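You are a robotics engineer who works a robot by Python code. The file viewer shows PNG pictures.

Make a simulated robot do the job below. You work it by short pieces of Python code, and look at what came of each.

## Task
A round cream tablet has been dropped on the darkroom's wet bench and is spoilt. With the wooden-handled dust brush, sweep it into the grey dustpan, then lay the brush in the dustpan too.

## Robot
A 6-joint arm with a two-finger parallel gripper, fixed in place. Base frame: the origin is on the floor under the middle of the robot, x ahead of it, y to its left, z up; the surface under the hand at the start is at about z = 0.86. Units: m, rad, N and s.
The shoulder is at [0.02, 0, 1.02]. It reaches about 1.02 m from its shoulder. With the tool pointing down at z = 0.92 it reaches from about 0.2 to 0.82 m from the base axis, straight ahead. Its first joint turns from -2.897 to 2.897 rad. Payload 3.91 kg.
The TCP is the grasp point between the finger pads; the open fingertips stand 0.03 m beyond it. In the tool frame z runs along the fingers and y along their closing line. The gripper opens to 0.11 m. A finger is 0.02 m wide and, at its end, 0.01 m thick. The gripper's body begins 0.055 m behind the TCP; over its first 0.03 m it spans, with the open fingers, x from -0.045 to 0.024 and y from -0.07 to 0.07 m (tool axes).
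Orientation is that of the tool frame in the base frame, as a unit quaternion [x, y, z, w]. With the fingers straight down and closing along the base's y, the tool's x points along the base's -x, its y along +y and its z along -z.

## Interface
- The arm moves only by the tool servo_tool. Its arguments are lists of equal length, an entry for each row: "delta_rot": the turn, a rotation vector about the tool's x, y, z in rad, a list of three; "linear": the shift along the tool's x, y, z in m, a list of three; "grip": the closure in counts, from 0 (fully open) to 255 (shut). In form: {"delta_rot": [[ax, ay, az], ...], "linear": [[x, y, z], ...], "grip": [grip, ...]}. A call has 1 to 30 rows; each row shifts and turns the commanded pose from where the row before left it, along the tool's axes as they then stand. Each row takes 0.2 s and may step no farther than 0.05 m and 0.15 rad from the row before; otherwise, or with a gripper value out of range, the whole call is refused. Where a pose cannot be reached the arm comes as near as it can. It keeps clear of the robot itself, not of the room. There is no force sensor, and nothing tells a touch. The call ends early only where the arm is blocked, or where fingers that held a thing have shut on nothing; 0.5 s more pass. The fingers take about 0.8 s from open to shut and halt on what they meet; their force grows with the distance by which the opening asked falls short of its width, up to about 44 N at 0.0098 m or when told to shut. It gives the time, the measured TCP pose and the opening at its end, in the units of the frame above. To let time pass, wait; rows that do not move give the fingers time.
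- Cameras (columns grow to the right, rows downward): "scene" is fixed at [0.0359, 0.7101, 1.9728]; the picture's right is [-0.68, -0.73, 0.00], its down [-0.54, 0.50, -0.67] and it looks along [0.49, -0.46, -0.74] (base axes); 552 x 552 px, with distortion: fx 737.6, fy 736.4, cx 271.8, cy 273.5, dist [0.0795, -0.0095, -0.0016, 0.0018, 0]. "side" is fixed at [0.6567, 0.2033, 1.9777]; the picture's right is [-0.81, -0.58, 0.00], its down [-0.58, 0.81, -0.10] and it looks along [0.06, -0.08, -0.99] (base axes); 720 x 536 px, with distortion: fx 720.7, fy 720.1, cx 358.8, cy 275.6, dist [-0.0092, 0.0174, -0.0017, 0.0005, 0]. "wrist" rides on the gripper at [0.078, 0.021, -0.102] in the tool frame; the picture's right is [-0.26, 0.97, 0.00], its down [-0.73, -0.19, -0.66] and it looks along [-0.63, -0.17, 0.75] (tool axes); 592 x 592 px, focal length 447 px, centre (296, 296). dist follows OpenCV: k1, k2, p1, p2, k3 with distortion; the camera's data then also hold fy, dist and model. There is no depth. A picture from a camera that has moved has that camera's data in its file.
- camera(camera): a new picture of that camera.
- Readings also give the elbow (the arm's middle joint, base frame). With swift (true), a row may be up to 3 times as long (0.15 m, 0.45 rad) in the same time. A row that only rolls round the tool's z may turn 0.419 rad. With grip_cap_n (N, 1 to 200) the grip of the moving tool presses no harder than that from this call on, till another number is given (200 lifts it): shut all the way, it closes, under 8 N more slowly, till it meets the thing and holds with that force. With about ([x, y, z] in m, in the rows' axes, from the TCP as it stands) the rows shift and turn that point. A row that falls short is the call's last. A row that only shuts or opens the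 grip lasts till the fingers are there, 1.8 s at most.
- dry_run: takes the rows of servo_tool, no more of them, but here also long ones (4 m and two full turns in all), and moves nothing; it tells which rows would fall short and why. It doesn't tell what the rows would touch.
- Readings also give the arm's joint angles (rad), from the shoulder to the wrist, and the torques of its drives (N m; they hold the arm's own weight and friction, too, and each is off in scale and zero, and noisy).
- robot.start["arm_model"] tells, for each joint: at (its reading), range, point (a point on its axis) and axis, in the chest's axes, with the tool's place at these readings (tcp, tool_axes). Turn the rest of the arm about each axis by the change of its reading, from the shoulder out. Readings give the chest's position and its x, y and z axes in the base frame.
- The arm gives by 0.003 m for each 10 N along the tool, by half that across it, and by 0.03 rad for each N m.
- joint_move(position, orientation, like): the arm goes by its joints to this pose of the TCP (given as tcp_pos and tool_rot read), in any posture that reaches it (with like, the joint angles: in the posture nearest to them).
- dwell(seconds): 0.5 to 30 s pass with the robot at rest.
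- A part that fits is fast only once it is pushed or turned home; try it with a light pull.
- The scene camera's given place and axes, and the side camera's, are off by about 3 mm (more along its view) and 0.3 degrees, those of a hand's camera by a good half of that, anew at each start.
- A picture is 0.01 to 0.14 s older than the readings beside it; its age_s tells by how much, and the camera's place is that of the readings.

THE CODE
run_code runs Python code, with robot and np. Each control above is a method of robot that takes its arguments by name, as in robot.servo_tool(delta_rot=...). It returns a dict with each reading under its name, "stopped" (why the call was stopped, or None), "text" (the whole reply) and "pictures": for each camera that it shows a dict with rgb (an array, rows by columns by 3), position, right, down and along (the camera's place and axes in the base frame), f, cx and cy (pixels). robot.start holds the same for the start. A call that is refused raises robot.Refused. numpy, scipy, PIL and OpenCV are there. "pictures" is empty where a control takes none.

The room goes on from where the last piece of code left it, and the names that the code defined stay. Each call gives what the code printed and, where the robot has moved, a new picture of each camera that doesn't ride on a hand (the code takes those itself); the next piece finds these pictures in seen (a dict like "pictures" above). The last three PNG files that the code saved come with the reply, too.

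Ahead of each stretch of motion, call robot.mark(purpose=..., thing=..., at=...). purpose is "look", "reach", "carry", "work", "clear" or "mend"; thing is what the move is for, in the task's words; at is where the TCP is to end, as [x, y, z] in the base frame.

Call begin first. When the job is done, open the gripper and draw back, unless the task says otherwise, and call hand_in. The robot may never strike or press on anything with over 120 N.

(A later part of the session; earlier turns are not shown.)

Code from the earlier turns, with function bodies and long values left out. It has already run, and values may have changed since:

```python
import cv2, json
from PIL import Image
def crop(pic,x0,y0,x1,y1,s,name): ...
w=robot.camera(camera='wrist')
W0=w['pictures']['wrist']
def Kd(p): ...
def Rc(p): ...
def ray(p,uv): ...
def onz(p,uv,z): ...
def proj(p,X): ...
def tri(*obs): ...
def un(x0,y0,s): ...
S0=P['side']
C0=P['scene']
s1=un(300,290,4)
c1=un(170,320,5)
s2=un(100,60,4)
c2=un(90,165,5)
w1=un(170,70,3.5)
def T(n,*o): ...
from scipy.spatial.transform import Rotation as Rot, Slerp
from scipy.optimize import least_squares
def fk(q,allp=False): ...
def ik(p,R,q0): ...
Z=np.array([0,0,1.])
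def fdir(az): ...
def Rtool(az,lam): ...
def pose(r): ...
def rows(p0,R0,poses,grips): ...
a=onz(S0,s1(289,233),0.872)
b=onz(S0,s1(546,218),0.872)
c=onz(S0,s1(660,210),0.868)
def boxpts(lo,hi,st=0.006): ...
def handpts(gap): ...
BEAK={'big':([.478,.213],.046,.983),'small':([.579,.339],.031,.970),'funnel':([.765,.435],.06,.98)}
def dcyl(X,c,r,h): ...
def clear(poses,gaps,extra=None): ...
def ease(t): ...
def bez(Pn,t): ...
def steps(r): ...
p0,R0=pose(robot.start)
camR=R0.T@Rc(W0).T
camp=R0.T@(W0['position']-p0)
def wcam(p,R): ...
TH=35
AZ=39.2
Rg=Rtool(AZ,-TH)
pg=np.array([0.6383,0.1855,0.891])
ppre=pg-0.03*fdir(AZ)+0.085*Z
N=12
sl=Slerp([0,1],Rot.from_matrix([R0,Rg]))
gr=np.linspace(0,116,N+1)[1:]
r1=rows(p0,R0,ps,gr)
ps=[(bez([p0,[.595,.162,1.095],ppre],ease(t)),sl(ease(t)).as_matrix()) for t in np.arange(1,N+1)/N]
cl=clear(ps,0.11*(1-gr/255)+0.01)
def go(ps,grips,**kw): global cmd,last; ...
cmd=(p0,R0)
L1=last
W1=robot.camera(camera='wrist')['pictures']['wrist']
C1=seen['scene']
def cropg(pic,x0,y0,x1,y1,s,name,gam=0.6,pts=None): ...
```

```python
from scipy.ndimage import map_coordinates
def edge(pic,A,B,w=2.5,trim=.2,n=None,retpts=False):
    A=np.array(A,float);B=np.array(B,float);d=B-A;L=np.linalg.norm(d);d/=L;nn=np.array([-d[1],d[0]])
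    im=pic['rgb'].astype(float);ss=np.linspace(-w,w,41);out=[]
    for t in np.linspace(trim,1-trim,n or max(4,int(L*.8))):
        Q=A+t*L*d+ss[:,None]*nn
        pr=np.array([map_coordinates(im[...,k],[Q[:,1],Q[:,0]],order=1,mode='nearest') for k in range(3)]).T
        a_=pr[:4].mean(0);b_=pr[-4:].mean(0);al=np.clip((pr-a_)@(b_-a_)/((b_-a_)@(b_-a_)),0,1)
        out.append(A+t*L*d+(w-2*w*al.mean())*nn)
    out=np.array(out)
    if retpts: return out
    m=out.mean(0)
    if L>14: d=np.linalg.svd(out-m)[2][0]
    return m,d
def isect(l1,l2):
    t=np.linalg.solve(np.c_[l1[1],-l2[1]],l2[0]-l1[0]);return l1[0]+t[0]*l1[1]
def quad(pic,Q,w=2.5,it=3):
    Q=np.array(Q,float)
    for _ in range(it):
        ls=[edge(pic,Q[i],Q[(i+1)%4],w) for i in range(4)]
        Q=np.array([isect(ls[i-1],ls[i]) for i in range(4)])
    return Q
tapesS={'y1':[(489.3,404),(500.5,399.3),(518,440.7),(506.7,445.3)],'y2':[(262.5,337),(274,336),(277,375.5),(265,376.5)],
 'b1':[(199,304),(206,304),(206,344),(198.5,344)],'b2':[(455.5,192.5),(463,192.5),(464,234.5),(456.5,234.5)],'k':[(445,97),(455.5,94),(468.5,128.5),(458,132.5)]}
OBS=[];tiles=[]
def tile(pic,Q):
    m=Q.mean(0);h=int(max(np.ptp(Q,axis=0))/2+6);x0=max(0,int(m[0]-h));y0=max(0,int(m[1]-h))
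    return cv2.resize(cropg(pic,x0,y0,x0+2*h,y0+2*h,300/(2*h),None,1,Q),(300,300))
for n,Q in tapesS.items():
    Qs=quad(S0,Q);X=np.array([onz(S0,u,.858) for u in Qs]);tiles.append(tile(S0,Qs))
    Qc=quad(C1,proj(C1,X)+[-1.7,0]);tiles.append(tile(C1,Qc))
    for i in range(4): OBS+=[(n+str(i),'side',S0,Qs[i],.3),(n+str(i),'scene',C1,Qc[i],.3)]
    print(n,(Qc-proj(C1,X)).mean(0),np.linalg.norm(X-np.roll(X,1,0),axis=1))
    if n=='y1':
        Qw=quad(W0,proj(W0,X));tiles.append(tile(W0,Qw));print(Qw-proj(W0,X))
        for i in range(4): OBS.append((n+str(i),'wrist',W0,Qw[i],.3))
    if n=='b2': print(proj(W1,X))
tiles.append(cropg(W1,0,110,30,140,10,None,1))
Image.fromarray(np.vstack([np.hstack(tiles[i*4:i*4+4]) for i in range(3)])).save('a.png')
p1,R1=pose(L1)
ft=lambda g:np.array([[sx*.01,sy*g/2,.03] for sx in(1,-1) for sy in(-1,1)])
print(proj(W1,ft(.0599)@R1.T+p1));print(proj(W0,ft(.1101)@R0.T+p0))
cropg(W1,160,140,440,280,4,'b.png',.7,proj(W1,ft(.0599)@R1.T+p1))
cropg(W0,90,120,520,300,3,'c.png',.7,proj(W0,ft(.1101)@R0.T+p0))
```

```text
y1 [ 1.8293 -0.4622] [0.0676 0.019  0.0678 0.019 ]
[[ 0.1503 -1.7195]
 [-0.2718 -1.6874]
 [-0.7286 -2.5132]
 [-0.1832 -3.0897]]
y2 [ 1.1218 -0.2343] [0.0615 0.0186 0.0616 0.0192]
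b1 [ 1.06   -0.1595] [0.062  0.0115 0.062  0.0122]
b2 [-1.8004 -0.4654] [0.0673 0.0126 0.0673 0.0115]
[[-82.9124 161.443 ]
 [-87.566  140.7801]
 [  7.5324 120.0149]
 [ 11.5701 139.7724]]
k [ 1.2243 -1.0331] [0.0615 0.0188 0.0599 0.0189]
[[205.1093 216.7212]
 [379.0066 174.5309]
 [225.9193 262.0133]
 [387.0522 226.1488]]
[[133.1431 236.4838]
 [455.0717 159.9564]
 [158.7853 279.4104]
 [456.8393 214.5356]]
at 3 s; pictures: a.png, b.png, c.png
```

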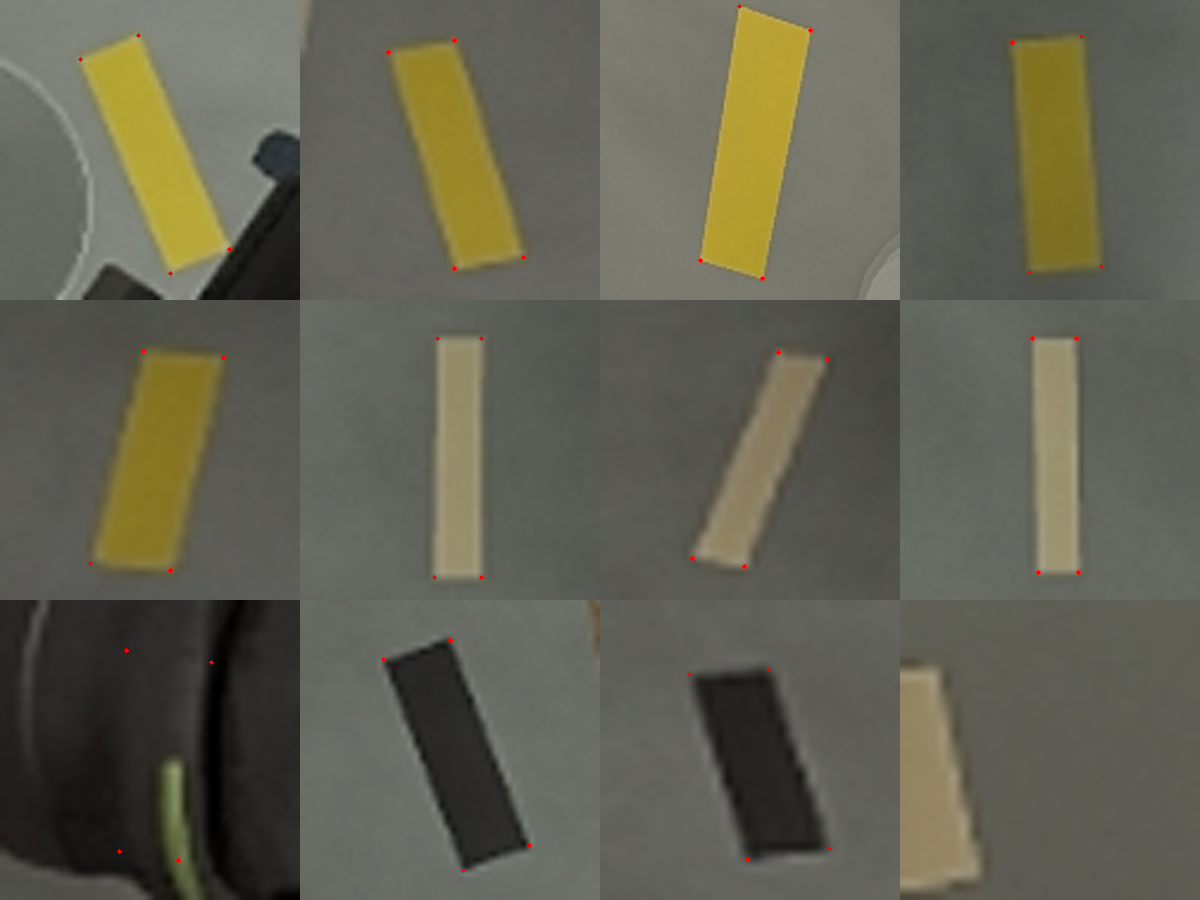

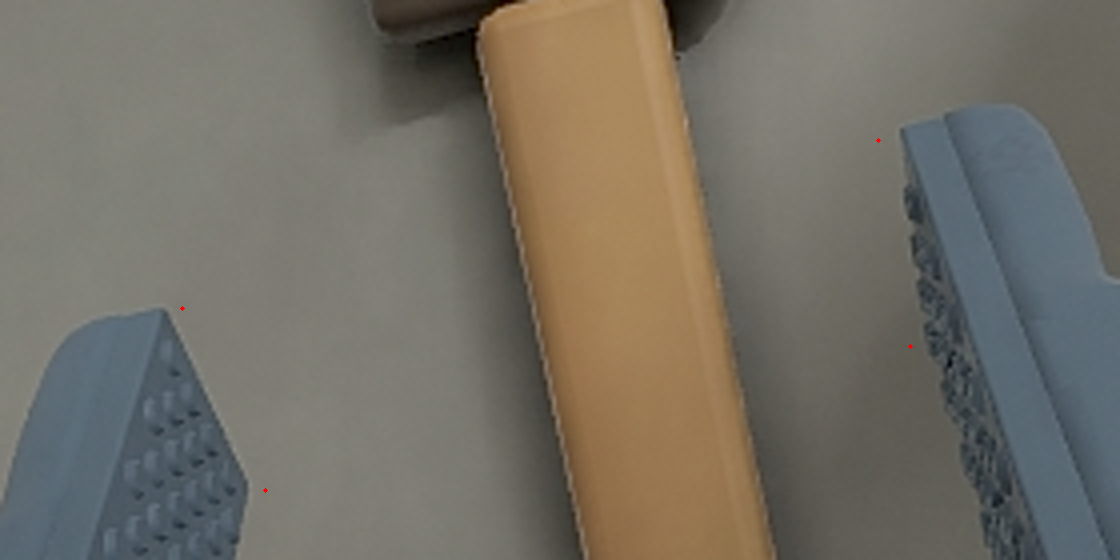

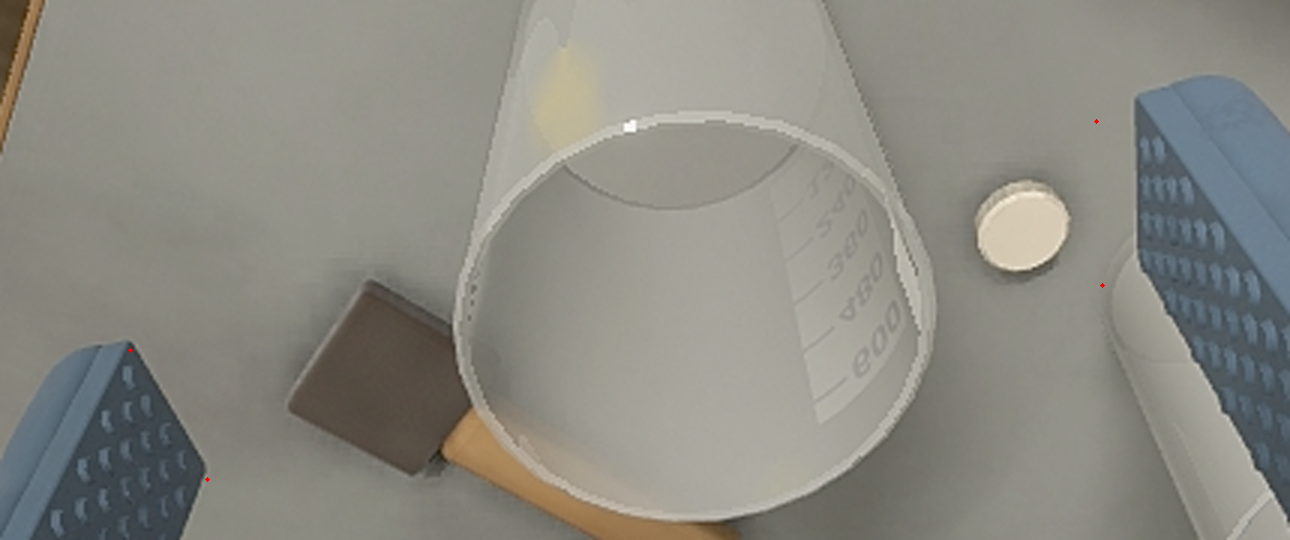

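```python
for W,(p,R) in((W0,(p0,R0)),(W1,(p1,R1))):
    print(R.T@(W['position']-p));print((R.T@Rc(W).T).T)
for r in (robot.start,L1):
    pp,RR=fk(np.array(r['joint angles']));p,R=pose(r);print('fk',pp-p,Rot.from_matrix(RR@R.T).as_rotvec())
print({k:v for k,v in w.items() if k!='pictures'})
OBS=[o for o in OBS if not(o[0].startswith('b2') and o[1]=='scene')]
OBS+=[('b22','wrist',W1,np.array([3.6,116.1]),.4),('b23','wrist',W1,np.array([7.7,137.2]),.4)]
w2=un(190,20,4);c3=un(245,335,12);w3=un(175,200,7)
OB2=[('hfo','wrist',W1,w2(183,172),.7),('hno','wrist',W1,w2(561,57),.7),('hfi','wrist',W1,w2(258,514),.7),('hni','wrist',W1,w2(632,414),.7),
('hfo','wrist',W0,w3(74,392),.7),('hfi','wrist',W0,w3(372,556),.7),('hno','wrist',W0,w3(256,115),.9),
('hfo','side',S0,s1(656,147),.5),('hno','side',S0,s1(665,273),.5),('hfi','side',S0,s1(544,153),.5),('hni','side',S0,s1(551,280),.5),
('hfo','scene',C1,c3(1071,246),.5),('hfi','scene',C1,c3(793,214),.5),
('tab','side',S0,s1(335,604),.4),('tab','scene',C0,c1(392,532),.4),('tab','wrist',W0,w1(914,444),.5),
('rim','side',S0,s1(643,569),.6),('rim','scene',C0,c1(709,322),.6),
('lf','side',S0,s2(965,147),.5),('lf','scene',C0,c2(909,232),.5),('ln','side',S0,s2(932,743),.5),('ln','scene',C0,c2(764,632),.5),
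('bf','side',S0,s2(403,77),.5),('bf','scene',C0,c2(435,73),.5),('bn','side',S0,s2(357,697),.5),('bn','scene',C0,c2(238,458),.5)]
def adj(pic,x):
    M=Rc(pic).T;U,_,Vt=np.linalg.svd(M);M=U@Vt
    q=dict(pic);q['position']=pic['position']+M@x[:3];M=M@Rot.from_rotvec(x[3:]).as_matrix()
    q['right'],q['down'],q['along']=M.T;return q
def bundle(obs,wp):
    names=sorted({o[0] for o in obs});X0=np.array([tri(*[(o[2],o[3]) for o in obs if o[0]==n])[0] if sum(o[0]==n for o in obs)>1 else [onz(o[2],o[3],.858) for o in obs if o[0]==n][0] for n in names])
    flat=[i for i,n in enumerate(names) if n[:-1] in tapesS];nw=len(wp)
    def unp(x): return dict(side=x[:6],scene=x[6:12],wrist=x[12:18]),x[18],x[19:19+6*nw].reshape(-1,6),x[19+6*nw:].reshape(-1,3)
    def f(x):
        cs,zt,we,X=unp(x);r=[];cache={}
        for n,cn,pic,uv,s in obs:
            if id(pic) not in cache:
                e=cs[cn]+sum([we[k] for k in range(nw) if wp[k] is pic],np.zeros(6));cache[id(pic)]=adj(pic,e)
            r+=list((proj(cache[id(pic)],X[names.index(n)])[0]-uv)/s)
        sg=np.array([.002,.002,.005,.004,.004,.004])
        return np.r_[r,cs['side']/sg,cs['scene']/sg,cs['wrist']/(.5*sg),(we/np.array([.0008]*3+[.002]*3)).ravel(),(X[flat,2]-zt)/.0001]
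    r=least_squares(f,np.r_[np.zeros(18),.858,np.zeros(6*nw),X0.ravel()],x_scale=.001)
    cs,zt,we,X=unp(r.x);cov=np.linalg.inv(r.jac.T@r.jac)
    print('zt',zt,np.sqrt(cov[18,18]),'cost',r.cost,len(r.fun)-len(r.x));print(cs,we)
    return cs,zt,we,dict(zip(names,X))
cs,zt,we,XX=bundle(OBS+OB2,[W0,W1])
for n,x in XX.items():
    if n[:-1] not in tapesS: print(n,x)
```

```text
[ 0.0796  0.0224 -0.1022]
[[-0.2555  0.9668 -0.0003]
 [-0.7299 -0.193  -0.6557]
 [-0.634  -0.1674  0.755 ]]
[ 0.0793  0.0206 -0.1039]
[[-0.2581  0.9661 -0.0024]
 [-0.7297 -0.1965 -0.655 ]
 [-0.6333 -0.1673  0.7557]]
fk [-0.0006  0.0005  0.0004] [ 0.0008 -0.0014  0.002 ]
fk [ 0.0003 -0.0005  0.0016] [-0.0006 -0.0002 -0.0014]
{'stopped': None, 'text': 'taken', 'taken': ''}
zt 0.8608710837157845 0.0021133971274385197 cost 6.004411997322593 65
{'side': array([ 0.0001,  0.0006, -0.002 , -0.0004,  0.0001, -0.0022]), 'scene': array([ 0.0006, -0.0009,  0.0016, -0.0009, -0.0022,  0.0008]), 'wrist': array([ 0.0001,  0.0003,  0.0013, -0.0007, -0.0011,  0.0009])} [[-0.0001  0.0001 -0.0001 -0.0003 -0.0012  0.0006]
 [ 0.0002  0.0001  0.0002 -0.0004  0.0001  0.0003]]
bf [1.0961 0.0104 0.9085]
bn [0.9647 0.2127 0.9079]
hfi [0.5803 0.1077 0.8705]
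hfo [0.5466 0.0802 0.87  ]
hni [0.5496 0.1459 0.8729]
hno [0.5153 0.1179 0.8699]
lf [ 0.9155 -0.1068  0.8614]
ln [0.7843 0.0954 0.8613]
rim [0.4789 0.213  0.9847]
tab [0.5451 0.2933 0.8678]
at 3 s; pictures: none, as the robot has not moved
```

```python
W1a=adj(W1,cs['wrist']+we[1]);W0a=adj(W0,cs['wrist']+we[0]);Sa=adj(S0,cs['side']);Ca=adj(C0,cs['scene'])
ZT=0.8603
eL=edge(W1,w2(358,520),w2(503,1215),3,.08,retpts=True);eR=edge(W1,w2(552,500),w2(685,1190),3,.08,retpts=True);eE=edge(W1,w2(520,1249),w2(675,1226),3,.2,retpts=True)
eT=edge(W1,w2(183,172),w2(561,57),3,.15,retpts=True)
f=fdir(AZ);l=np.cross(Z,f)
for n,e,z in(('L',eL,.873),('R',eR,.868),('E',eE,.874),('T',eT,.870)):
    X=np.array([onz(W1a,u,z) for u in e]);print(n,(X@f)[[0,-1]],(X@l)[[0,-1]],(X@f).mean(),(X@l).mean(),np.degrees(np.polyfit(X@f,X@l,1)[0]) if n in'LR' else np.degrees(np.polyfit(X@l,X@f,1)[0]))
print('tcp cmd',cmd[0]@f,cmd[0]@l,'read',p1@f,p1@l,'pg',pg@f,pg@l)
# fingertips with the nominal mount
camp=np.array([.078,.021,-.102]);camR=Rot.from_matrix([R0.T@Rc(W0).T,R1.T@Rc(W1).T]).mean().as_matrix()
Wn=wcam(np.zeros(3),np.eye(3))
print(proj(Wn,ft(.0599+.0035)),un(160,140,4)(164,309),un(160,140,4)(901,129),un(160,140,4)(249,488))
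print(proj(Wn,ft(.1101+.0035)),un(90,120,3)(131,342),un(90,120,3)(1136,98),un(90,120,3)(207,470),un(90,120,3)(1139,262))
for W in(W0,W1):
    M=Rc(W).T@camR.T;print(W['position']-M@camp)
```

```text
L [0.5294 0.6059] [-0.2705 -0.2707] 0.5672863425823029 -0.27048737847792853 -0.1489661368648009
R [0.5317 0.6079] [-0.2468 -0.247 ] 0.5694595726778638 -0.24697711596166377 -0.1437632619548035
E [0.6182 0.6184] [-0.265  -0.2528] 0.6183036514018667 -0.25886428712356596 0.7965813529149904
T [0.4743 0.4741] [-0.2759 -0.2414] 0.47423721496266935 -0.25850862077139125 -0.329354937452805
tcp cmd 0.5818885027842076 -0.25967210123634904 read 0.5817583187095992 -0.25832599290853486 pg 0.6118885027842076 -0.25967210123634904
[[196.7795 217.5018]
 [383.6111 172.4359]
 [218.4108 263.2796]
 [391.3283 225.0904]] (200.625, 216.875) (384.875, 171.875) (221.875, 261.625)
[[129.8432 233.6476]
 [465.5845 152.663 ]
 [155.97   277.0697]
 [466.5685 208.4734]] (133.33333333333334, 233.66666666666669) (468.3333333333333, 152.33333333333334) (158.66666666666669, 276.33333333333337) (469.3333333333333, 207.0)
[0.4256 0.2141 1.0881]
[0.6143 0.1672 0.9768]
at 3 s; pictures: none, as the robot has not moved
```

```python
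pg=0.6133*f-0.2597*l+0.8925*Z;Rg=Rtool(39.0,-TH)
N=6;sl=Slerp([0,1],Rot.from_matrix([cmd[1],Rg]))
ps=[(bez([cmd[0],pg+.04*Z,pg],ease(t)),sl(ease(t)).as_matrix()) for t in np.arange(1,N+1)/N]
robot.mark(purpose='reach',thing='wooden-handled dust brush',at=pg.tolist())
L2=go(ps,np.linspace(116,150,N+1)[1:])
W2=robot.camera(camera='wrist')['pictures']['wrist']
crop(W2,0,0,592,592,2,'a.png')
def est(r,W=None):
    p,R=pose(r);pp,RR=fk(np.array(r['joint angles']));Ps=[p,pp];Rs=[R,RR]
    if W is not None:
        M=Rc(W).T@camR.T;Ps.append(W['position']-M@camp);Rs.append(M)
    print(np.array(Ps));return np.mean(Ps,0),Rot.from_matrix(Rs).mean().as_matrix()
E2=est(L2,W2);print(cmd[0])
C2=robot.camera(camera='scene')['pictures']['scene'];cropg(C2,205,305,345,395,8,'b.png')
```

```text
time: 4.5
tcp_pos: [0.6384, 0.187, 0.8908]
tool_rot: [-0.319, 0.899, -0.1, -0.283]
finger_gap: 0.0448
joint angles: [-0.353, 1.199, 0.0, 0.654, -0.195, 1.868, -0.33]
joint torques: [-0.17, -46.76, 0.41, -11.27, -0.14, 0.43, 0.08]
elbow: [0.3774, 0.1324, 1.1984]
joints allow a turn about the tool's z of: [3.316, -2.618]
chest position: [0.0001, 0.0, 1.0203]
chest axes: [[1.0, 0.0, 0.0], [0.0, 1.0, 0.0], [0.0, 0.0, 1.0]]
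stopped None err [-0.001   0.0006 -0.0017] [ 0.0013 -0.0004  0.001 ]
[[0.6384 0.187  0.8908]
 [0.6385 0.1874 0.8926]
 [0.6382 0.1882 0.8928]]
[0.6394 0.1864 0.8925]
at 5 s; pictures: scene, side, a.png, b.png
```

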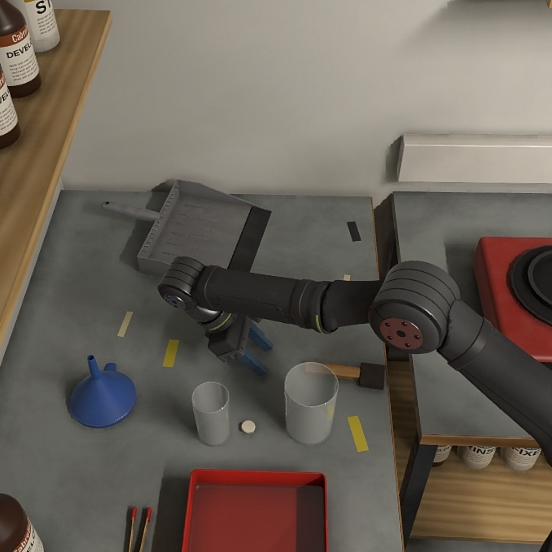

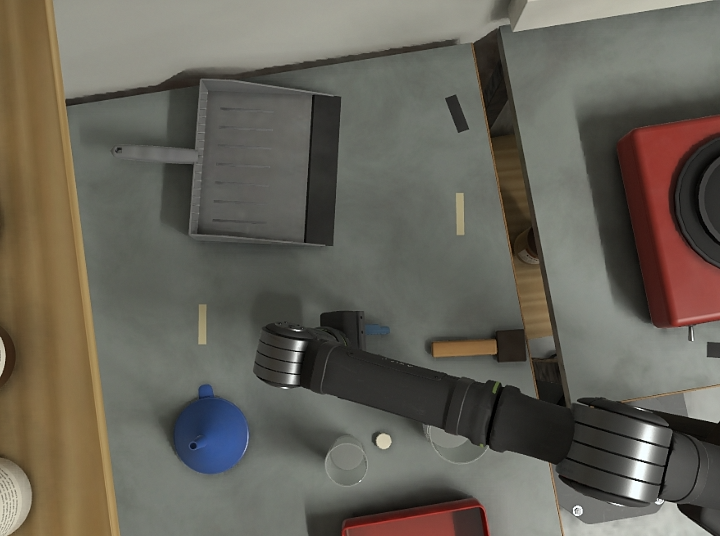

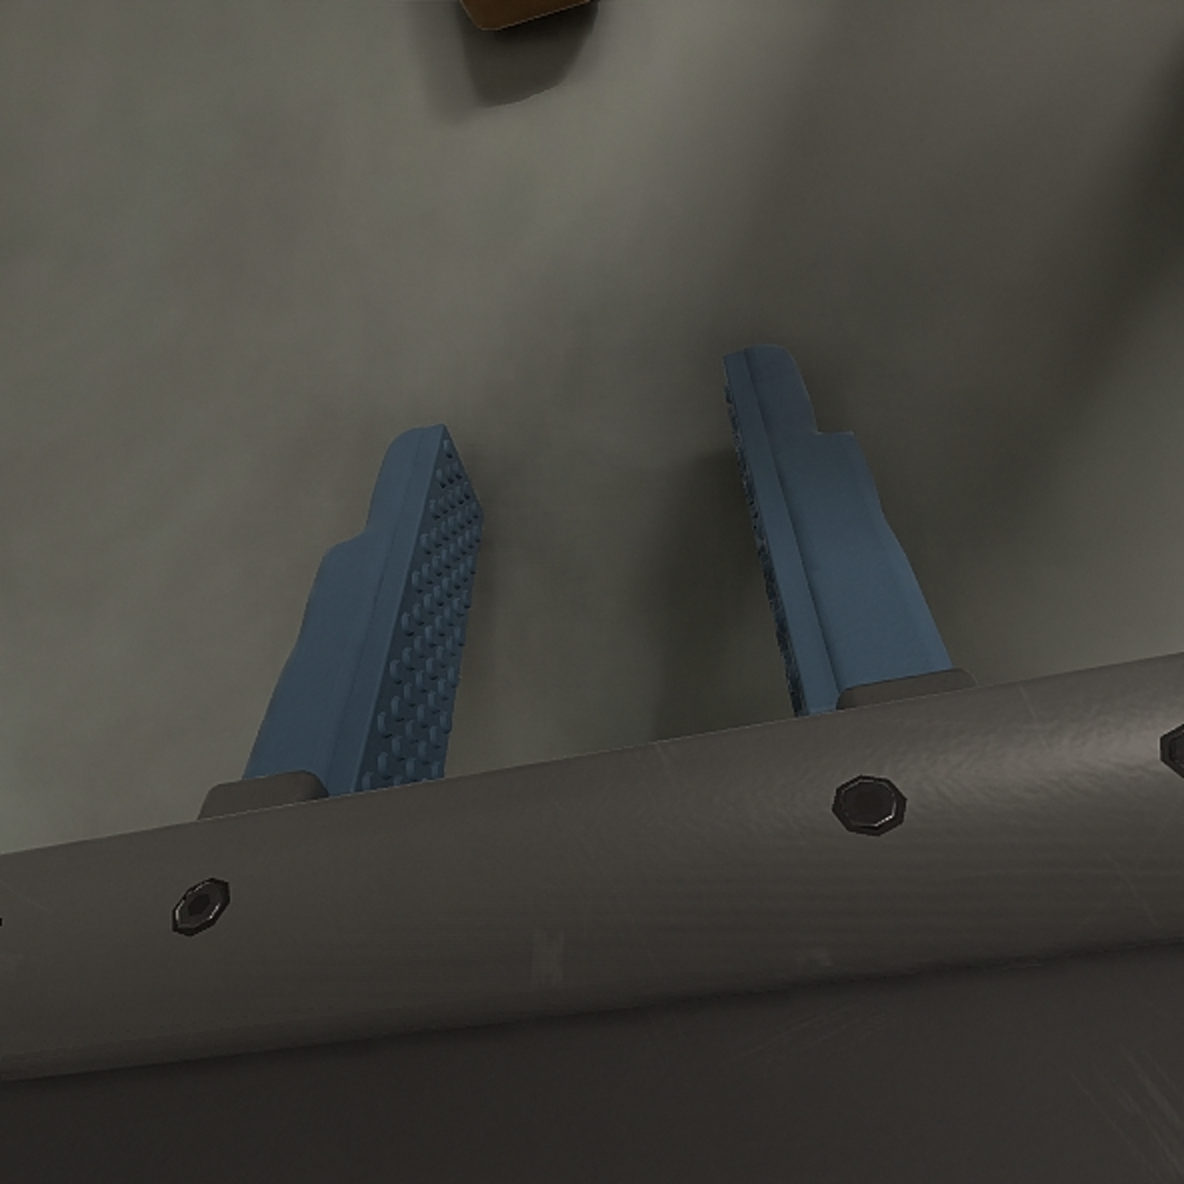

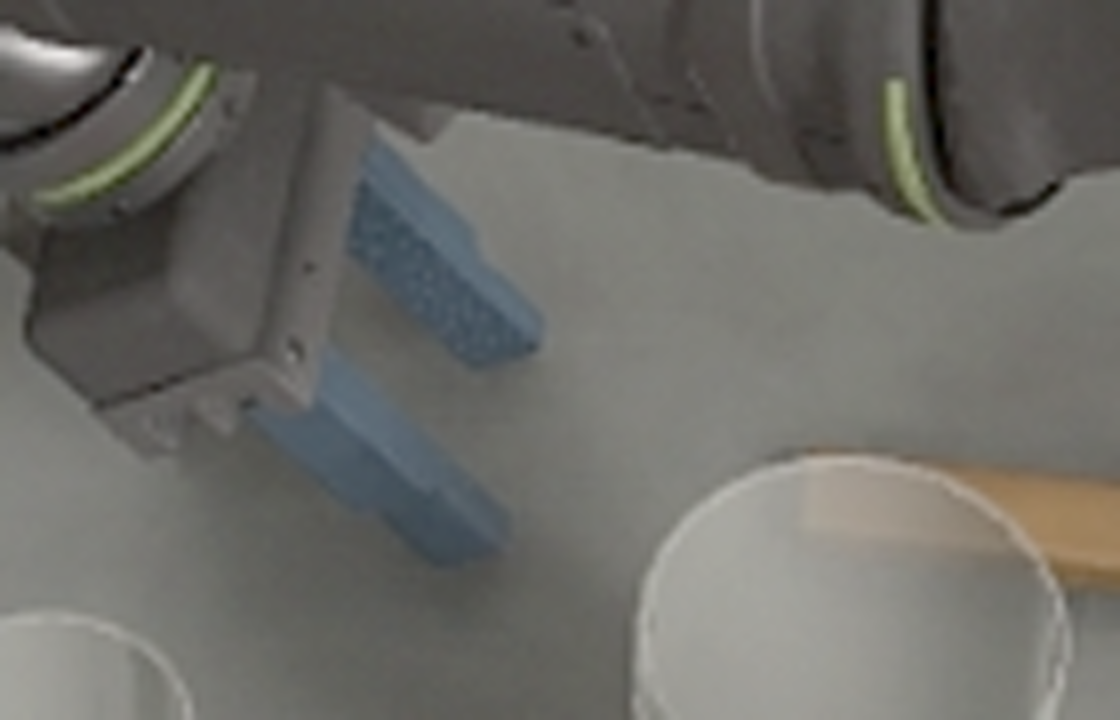

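```python
S2=seen['side'];C2=seen['scene']
W2a=adj(W2,cs['wrist'])
def brush_side(S,dx,dy):
    o=np.array([dx,dy]);res={}
    for n,A,B,z in(('far',s1(295,205),s1(540,188),.873),('near',s1(295,263),s1(542,250),.873),('end',s1(287,208),s1(290,260),.872),('tip',s1(656,147),s1(665,273),.870),('hfar',s1(546,153),s1(656,147),.870),('hnear',s1(551,280),s1(665,273),.870)):
        e=edge(S,np.array(A)+o,np.array(B)+o,3,.15,retpts=True);X=np.array([onz(Sa,u,z) for u in e])
        res[n]=((X@f).mean(),(X@l).mean(),np.degrees(np.polyfit(X@f,X@l,1)[0]) if 'ar' in n else 0)
    return res
b0=brush_side(S0,0,0);b2=brush_side(S2,60,2.5)
for n in b0: print(n,np.array(b0[n]),np.array(b2[n])-b0[n])
print([ (onz(W2a,u,.871)@f,onz(W2a,u,.871)@l) for u in((230,0),(238,14),(245,14.5),(294,1))])
d=np.abs(S2['rgb'].astype(int)-S0['rgb']).max(2);Image.fromarray(np.clip(d*5,0,255).astype(np.uint8)).save('a.png')
cropg(S2,400,300,560,400,7,'b.png',.7)
p2,R2=E2
bp=np.array([[x,y,z] for x in(-.024,.024) for y in(-.07,-.06,.06,.07) for z in(-.055,)])
cropg(C2,180,280,300,390,9,'c.png',.6,proj(Ca,bp@R2.T+p2))
```

```text
far [ 0.567  -0.2687 -0.4113] [-0.0914  0.0083 -0.1119]
near [ 0.5681 -0.2468 -0.3439] [-0.0912  0.0076 -0.1863]
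end [ 0.6164 -0.258   0.    ] [-0.0922  0.0092  0.    ]
tip [ 0.4743 -0.2588  0.    ] [-0.0924  0.0093  0.    ]
hfar [ 0.4952 -0.284  -0.757 ] [-0.0918  0.0094  0.6929]
hnear [ 0.496  -0.2344 -0.1329] [-0.0914  0.009  -0.8334]
[(np.float64(0.524179677070937), np.float64(-0.26243539017620354)), (np.float64(0.5290077431543783), np.float64(-0.2608795654182519)), (np.float64(0.5298141544437547), np.float64(-0.2586988302812009)), (np.float64(0.5304916080649711), np.float64(-0.2425974696406956))]
at 5 s; pictures: a.png, b.png, c.png
```

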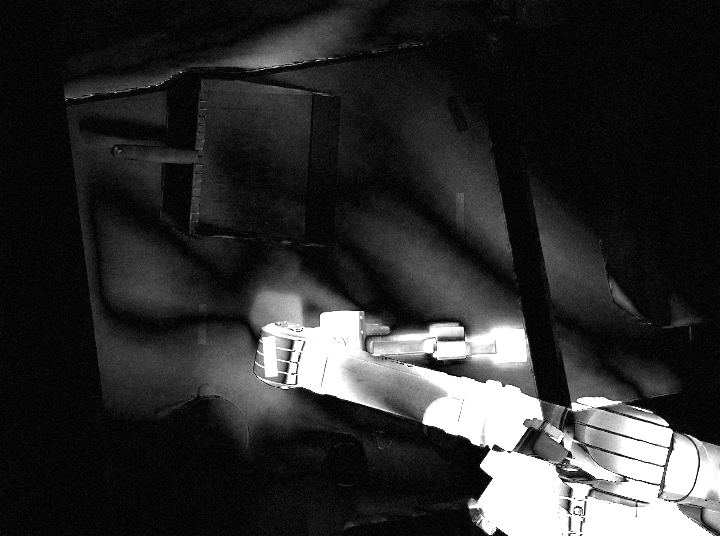

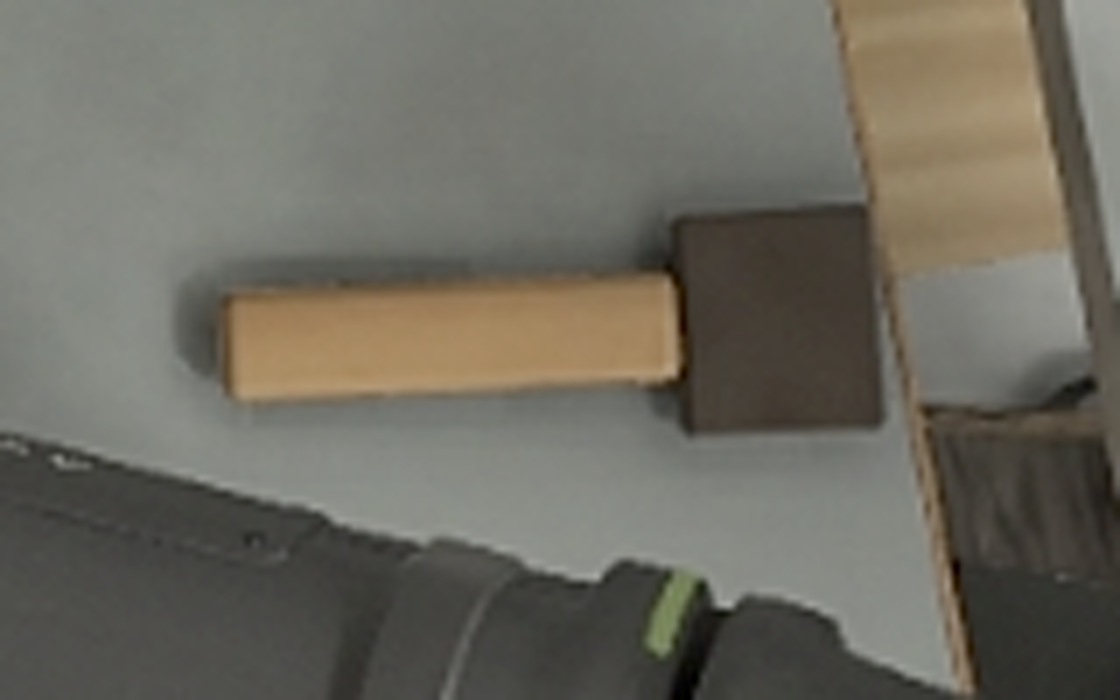

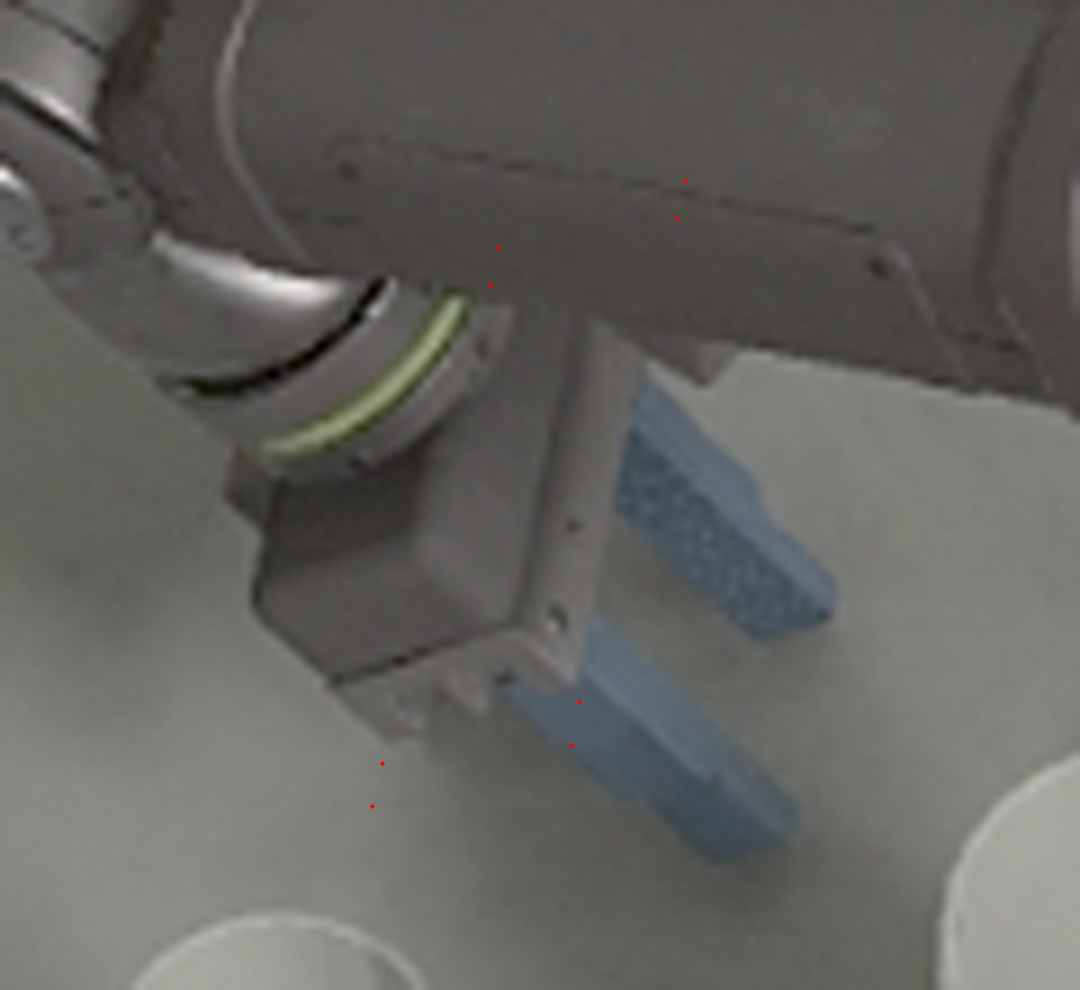

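```python
BEAK['big']=([.4789,.213],.045,.986)
pg=(0.6133-0.0925)*f+(-0.2597+0.0082)*l+0.8922*Z
N=7
ps=[(bez([cmd[0],cmd[0]-.025*f+.008*l+.014*Z,pg+.025*f+.014*Z,pg],ease(t)),Rg) for t in np.arange(1,N+1)/N]
print(clear(ps,.045))
q,e=ik(pg,Rg,np.array(L2['joint angles']));print(q,np.array(fk(q,True)[2]))
print(robot.dry_run(**rows(*cmd,ps,150))['text'])
# the hand's true outline, from the pictures
def handpts(gap):
    h=gap/2
    return dict(fing=np.vstack([boxpts([-.01,h,-.01],[.01,h+.011,.03]),boxpts([-.01,-h-.011,-.01],[.01,-h,.03]),boxpts([-.012,h,-.055],[.012,h+.018,.005]),boxpts([-.012,-h-.018,-.055],[.012,-h,.005])]),
      body=np.vstack([boxpts([-.026,-.06,-.12],[.026,.06,-.055]),boxpts([-.06,-.02,-.12],[-.02,.02,-.055]),boxpts([-.042,-.042,-.25],[.042,.042,-.12],.01)]),
      cam=boxpts([.058,0,-.135],[.108,.045,-.085]))
cl=clear(ps,.045);print(cl)
if min(v[0] for k,v in cl.items() if k[1]!='z')>.012:
    robot.mark(purpose='mend',thing='wooden-handled dust brush',at=pg.tolist())
    L3=go(ps,150)
    W3=robot.camera(camera='wrist')['pictures']['wrist'];crop(W3,0,0,592,592,2,'a.png');E3=est(L3,W3)
```

```text
{('fing', 'big'): (0.0292, 6), ('fing', 'small'): (0.0839, 1), ('fing', 'funnel'): (0.1688, 0), ('fing', 'z'): (0.8619, 6), ('body', 'big'): (0.0045, 6), ('body', 'small'): (0.0429, 4), ('body', 'funnel'): (0.0593, 0), ('body', 'z'): (0.9114, 6), ('cam', 'big'): (0.0274, 6), ('cam', 'small'): (0.0952, 0), ('cam', 'funnel'): (0.1877, 0), ('cam', 'z'): (0.9951, 6)}
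[-0.3175  0.9779  0.      1.0977 -0.2058  1.6439 -0.3171] [[0.0201 0.     0.8503]
 [0.0201 0.     1.0203]
 [0.1193 0.0326 1.0907]
 [0.335  0.1035 1.2799]
 [0.4277 0.134  1.1917]
 [0.6539 0.2082 1.0602]
 [0.6227 0.183  1.0028]]
every row is in reach
{('fing', 'big'): (0.0284, 6), ('fing', 'small'): (0.0839, 1), ('fing', 'funnel'): (0.1688, 0), ('fing', 'z'): (0.8619, 6), ('body', 'big'): (0.0147, 6), ('body', 'small'): (0.0596, 2), ('body', 'funnel'): (0.0882, 0), ('body', 'z'): (0.9028, 6), ('cam', 'big'): (0.0274, 6), ('cam', 'small'): (0.0952, 0), ('cam', 'funnel'): (0.1877, 0), ('cam', 'z'): (0.9951, 6)}
time: 6.3
tcp_pos: [0.5614, 0.1358, 0.8917]
tool_rot: [-0.318, 0.899, -0.1, -0.283]
finger_gap: 0.0448
joint angles: [-0.319, 0.977, 0.0, 1.101, -0.206, 1.641, -0.316]
joint torques: [-0.1, -39.54, 0.38, -10.22, -0.23, 0.49, -0.05]
elbow: [0.3338, 0.1045, 1.2827]
joints allow a turn about the tool's z of: [3.316, -2.618]
chest position: [0.0001, 0.0, 1.0203]
chest axes: [[1.0, 0.0, 0.0], [0.0, 1.0, 0.0], [0.0, 0.0, 1.0]]
stopped None err [-0.0011  0.0015 -0.0005] [ 0.0008 -0.0006 -0.0008]
[[0.5614 0.1358 0.8917]
 [0.5618 0.1348 0.8916]
 [0.5612 0.135  0.8914]]
at 6 s; pictures: scene, side, a.png
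```

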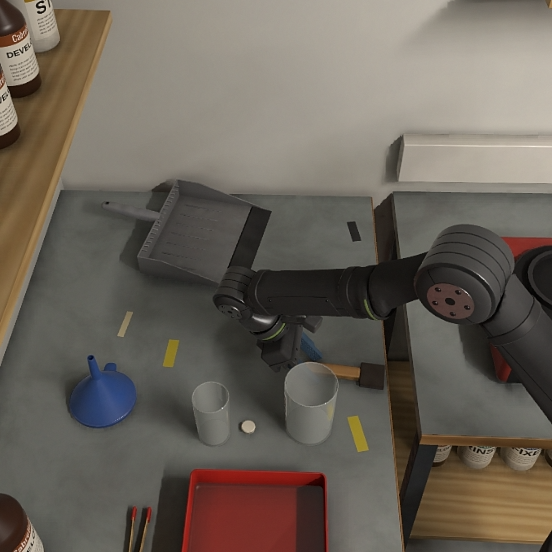

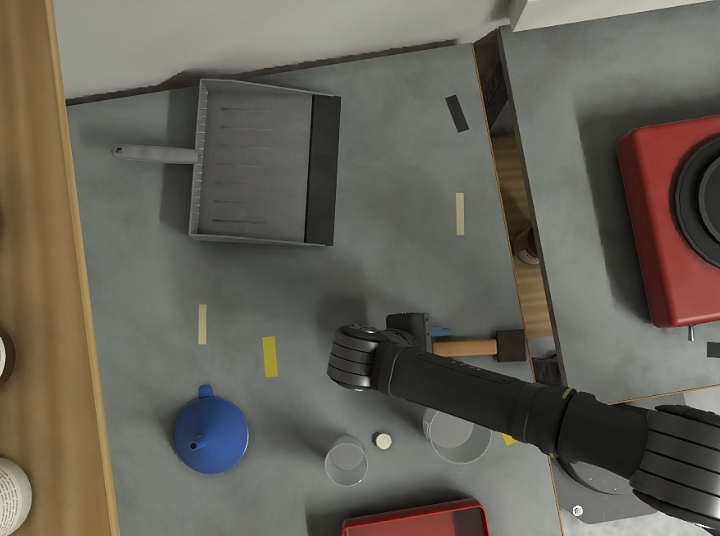

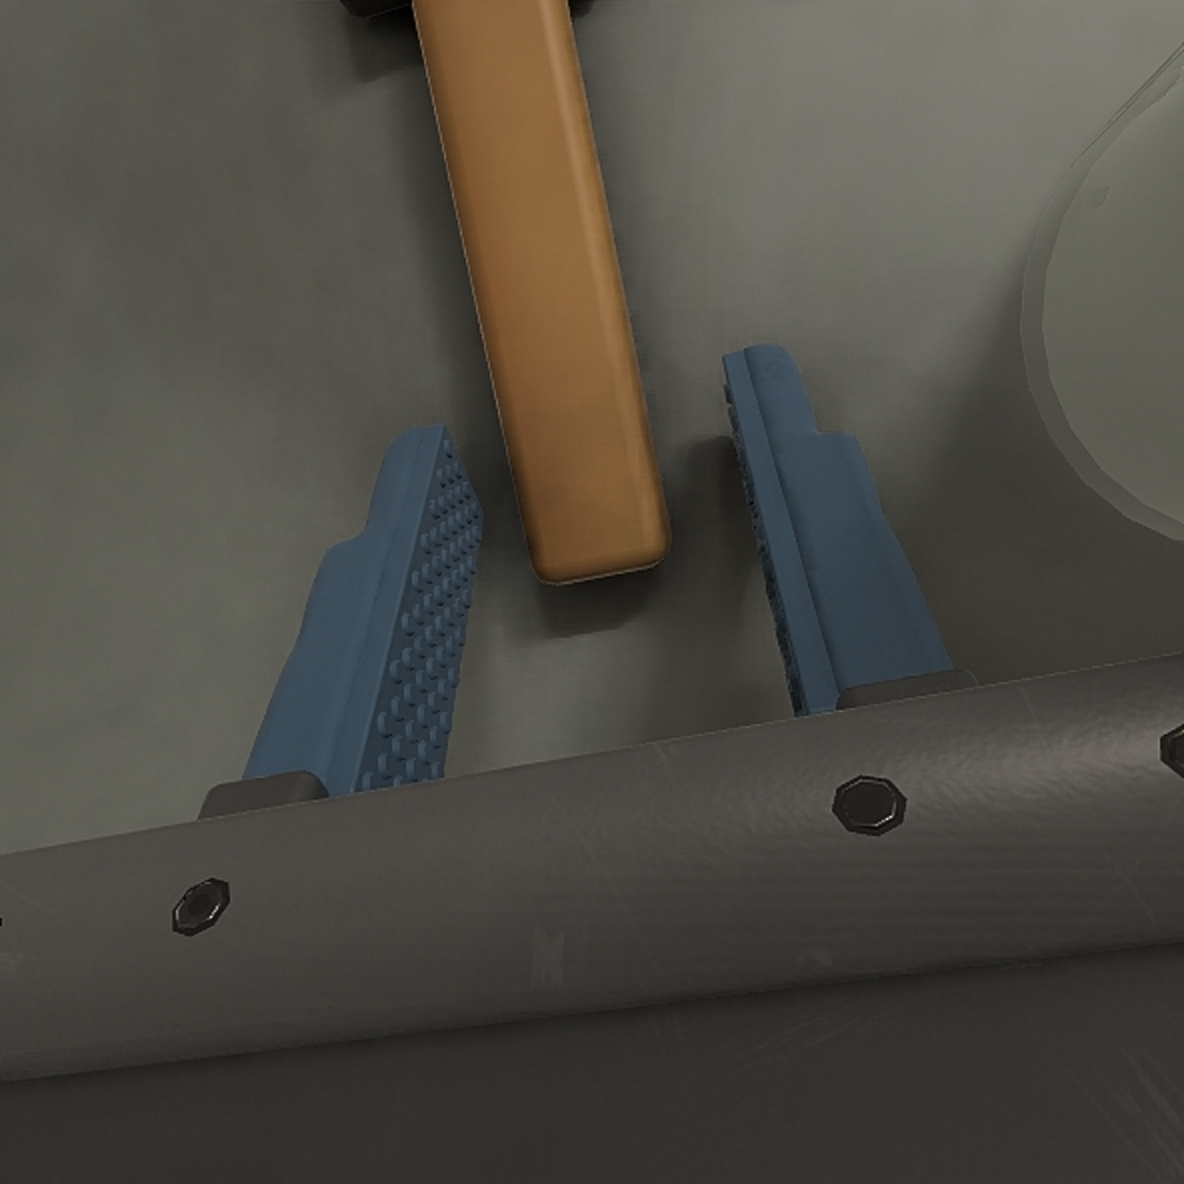

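```python
robot.mark(purpose='reach',thing='wooden-handled dust brush',at=pg.tolist())
L4=go([cmd],255)
W4=robot.camera(camera='wrist')['pictures']['wrist'];crop(W4,0,0,592,592,2,'a.png');E4=est(L4,W4)
```

```text
time: 7.5
tcp_pos: [0.5614, 0.1358, 0.892]
tool_rot: [-0.318, 0.899, -0.1, -0.283]
finger_gap: 0.0227
joint angles: [-0.319, 0.976, 0.0, 1.101, -0.204, 1.641, -0.316]
joint torques: [-0.28, -40.87, 0.3, -10.01, -0.14, 0.56, 0.05]
elbow: [0.3338, 0.1045, 1.2827]
joints allow a turn about the tool's z of: [3.316, -2.618]
chest position: [0.0001, 0.0, 1.0203]
chest axes: [[1.0, 0.0, 0.0], [0.0, 1.0, 0.0], [0.0, 0.0, 1.0]]
stopped None err [-0.0011  0.0015 -0.0002] [ 0.0008 -0.0006 -0.0008]
[[0.5614 0.1358 0.892 ]
 [0.5617 0.1352 0.8921]
 [0.5612 0.1351 0.8917]]
at 8 s; pictures: scene, side, a.png
```

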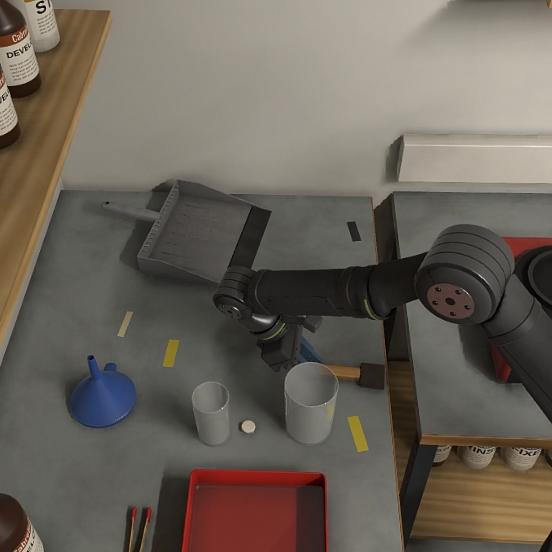

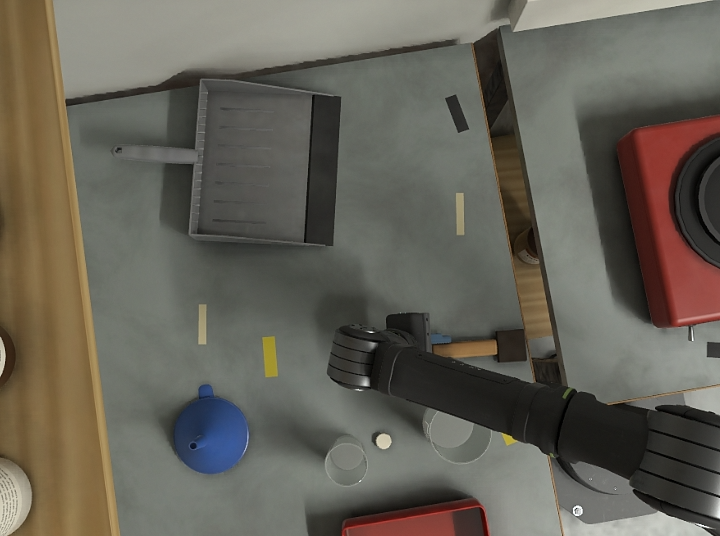

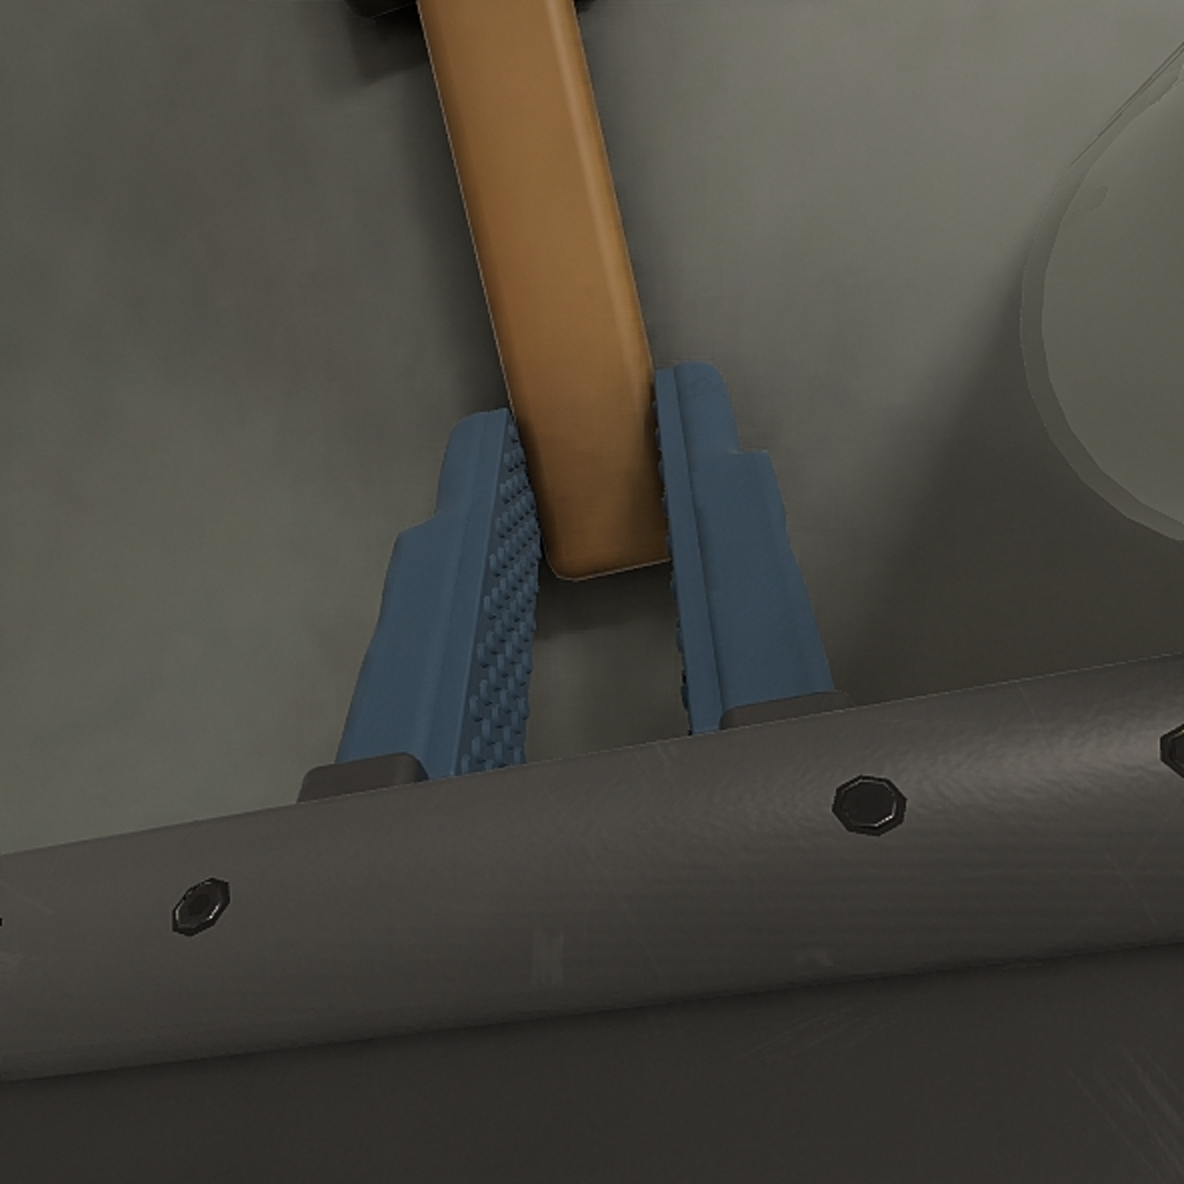

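```python
from scipy.ndimage import gaussian_filter
p4,R4=E4
def handle_edges(W,Lq=((210,15),(250,195)),Rq=((292,15),(324,175)),Eq=((288,289.5),(330,280))):
    out=[]
    for A,B in (Lq,Rq,Eq):
        A=np.array(A,float);B=np.array(B,float)
        for w_ in (6,3,2.5):
            m,d=edge(W,A,B,w_,.05);A=m+d*((A-m)@d);B=m+d*((B-m)@d)
        out.append(np.array([A,B]))
    return out
H4=handle_edges(W4);print(H4)
W4a=adj(wcam(p4,R4),cs['wrist'])
for e,z in zip(H4,(.873,.864,.873)):
    X=np.array([onz(W4a,u,z) for u in e])-p4;print(X@f,X@l)
print('head inner corner',[((onz(W4a,u,.865)-p4)@f,(onz(W4a,u,.865)-p4)@l) for u in((183,9),(205,2))])
print('tcp f,l',p4@f,p4@l)
b4=brush_side(seen['side'],60,2.5);print(b4['tip'],b4['hfar'],b4['hnear'])
# bench height by matching the bench's mottling between wrist pictures
def mask(W,polys):
    im=W['rgb'].astype(int);m=np.zeros((592,592),np.uint8)
    for pl in polys: cv2.fillPoly(m,[np.array(pl,np.int32)],1)
    return m
M2=mask(W2,[[(0,0),(190,0),(220,80),(320,70),(330,0),(591,0),(591,300),(500,300),(430,150),(170,190),(90,390),(0,405)]])
M3=mask(W3,[[(0,0),(150,0),(190,190),(90,390),(0,405)],[(330,0),(520,0),(490,150),(520,260),(591,300),(500,300),(430,150),(350,150)]])
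M1=mask(W1,[[(20,0),(210,0),(250,200),(160,200),(60,390),(20,400)],[(370,0),(440,0),(440,130),(591,170),(591,240),(520,270),(450,150),(370,150)],[(230,260),(270,240),(290,360),(215,370)]])
M0=mask(W0,[[(150,10),(190,10),(180,130),(230,150),(170,240),(130,220),(90,230)],[(170,280),(330,335),(420,260),(480,330),(130,390)],[(260,5),(400,5),(470,110),(400,150),(360,70),(260,70)]])
def warp(W,Wc,M,z,F,Lg):
    X=F[...,None]*f+Lg[...,None]*l+z*Z;c=(X-Wc['position'])@Rc(Wc).T
    u=(c[...,0]/c[...,2]*447.1+295.5).astype(np.float32);v=(c[...,1]/c[...,2]*447.1+295.5).astype(np.float32)
    g=cv2.remap(np.log(W['rgb'].astype(np.float32).mean(2)+1),u,v,cv2.INTER_LINEAR);m=cv2.remap(M,u,v,cv2.INTER_NEAREST).astype(np.float32)
    G=lambda s:gaussian_filter(g*m,s)/(gaussian_filter(m,s)+1e-6)
    return (G(1.5)-G(6))*m,gaussian_filter(m,4)>.97
F,Lg=np.meshgrid(np.arange(.42,.68,.0005),np.arange(-.40,-.10,.0005))
V={'0':(W0,W0,M0),'1':(W1,wcam(*est(L1,W1)),M1),'2':(W2,wcam(*E2),M2),'3':(W3,wcam(*E3),M3)}
zs=np.arange(.850,.8705,.001);res={}
for z in zs:
    I={k:warp(*v,z,F,Lg) for k,v in V.items()}
    for a_,b_ in('23','12','13','01','02','03'):
        m=I[a_][1]&I[b_][1];res.setdefault(a_+b_,[]).append(np.corrcoef(I[a_][0][m],I[b_][0][m])[0,1] if m.sum()>100 else 0)
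for k,v in res.items(): print(k,zs[np.argmax(v)],np.round(v,2))
I={k:warp(*v,.86,F,Lg) for k,v in V.items()}
Image.fromarray(np.clip(128+np.hstack([I[k][0] for k in'123'])*9000,0,255).astype(np.uint8)).save('a.png')
```

```text
[array([[210.9006,  14.7932],
       [252.7783, 194.3585]]), array([[289.2455,  15.5782],
       [323.7655, 175.0437]]), array([[288.1636, 290.0877],
       [330.2176, 281.2739]])]
[-0.0852 -0.0278] [-0.0115 -0.011 ]
[-0.0823 -0.0297] [0.0122 0.0125]
[0.0054 0.0054] [-0.0064  0.0079]
head inner corner [(np.float64(-0.09419489963678462), np.float64(-0.022196413143597542)), (np.float64(-0.09409643841755831), np.float64(-0.014255816259684048))]
tcp f,l 0.5206503643904454 -0.2499464852029695
(np.float64(0.3817367122879207), np.float64(-0.2495428126671845), 0) (np.float64(0.4034557575990099), np.float64(-0.27454713158393945), np.float64(0.811820472399462)) (np.float64(0.40462938842542867), np.float64(-0.2251978166505025), np.float64(0.35874071361768567))
[[0.6141 0.1675 0.9745]
 [0.6144 0.167  0.9761]
 [0.6143 0.1672 0.9768]]
23 0.861 [-0.17 -0.18 -0.17 -0.14 -0.08 -0.01  0.09  0.21  0.3   0.38  0.45  0.47
  0.42  0.37  0.27  0.14  0.04 -0.08 -0.14 -0.19 -0.2 ]
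12 0.86 [0.49 0.51 0.53 0.56 0.59 0.61 0.64 0.66 0.68 0.69 0.72 0.71 0.7  0.71
 0.68 0.66 0.64 0.62 0.59 0.56 0.54]
13 0.863 [0.12 0.15 0.18 0.22 0.25 0.3  0.34 0.39 0.42 0.45 0.47 0.49 0.5  0.5
 0.49 0.47 0.44 0.4  0.36 0.32 0.28]
01 0.861 [-0.04 -0.03 -0.02 -0.01  0.    0.02  0.06  0.13  0.21  0.3   0.37  0.41
  0.41  0.37  0.31  0.25  0.18  0.12  0.07  0.04  0.01]
02 0.863 [-0.13 -0.15 -0.16 -0.17 -0.17 -0.15 -0.12 -0.05  0.04  0.16  0.29  0.41
  0.49  0.5   0.44  0.34  0.22  0.11  0.03 -0.03 -0.05]
03 0.863 [-0.01  0.01  0.03  0.06  0.09  0.12  0.16  0.19  0.22  0.24  0.28  0.29
  0.3   0.32  0.31  0.3   0.31  0.29  0.28  0.26  0.23]
at 8 s; pictures: a.png
```

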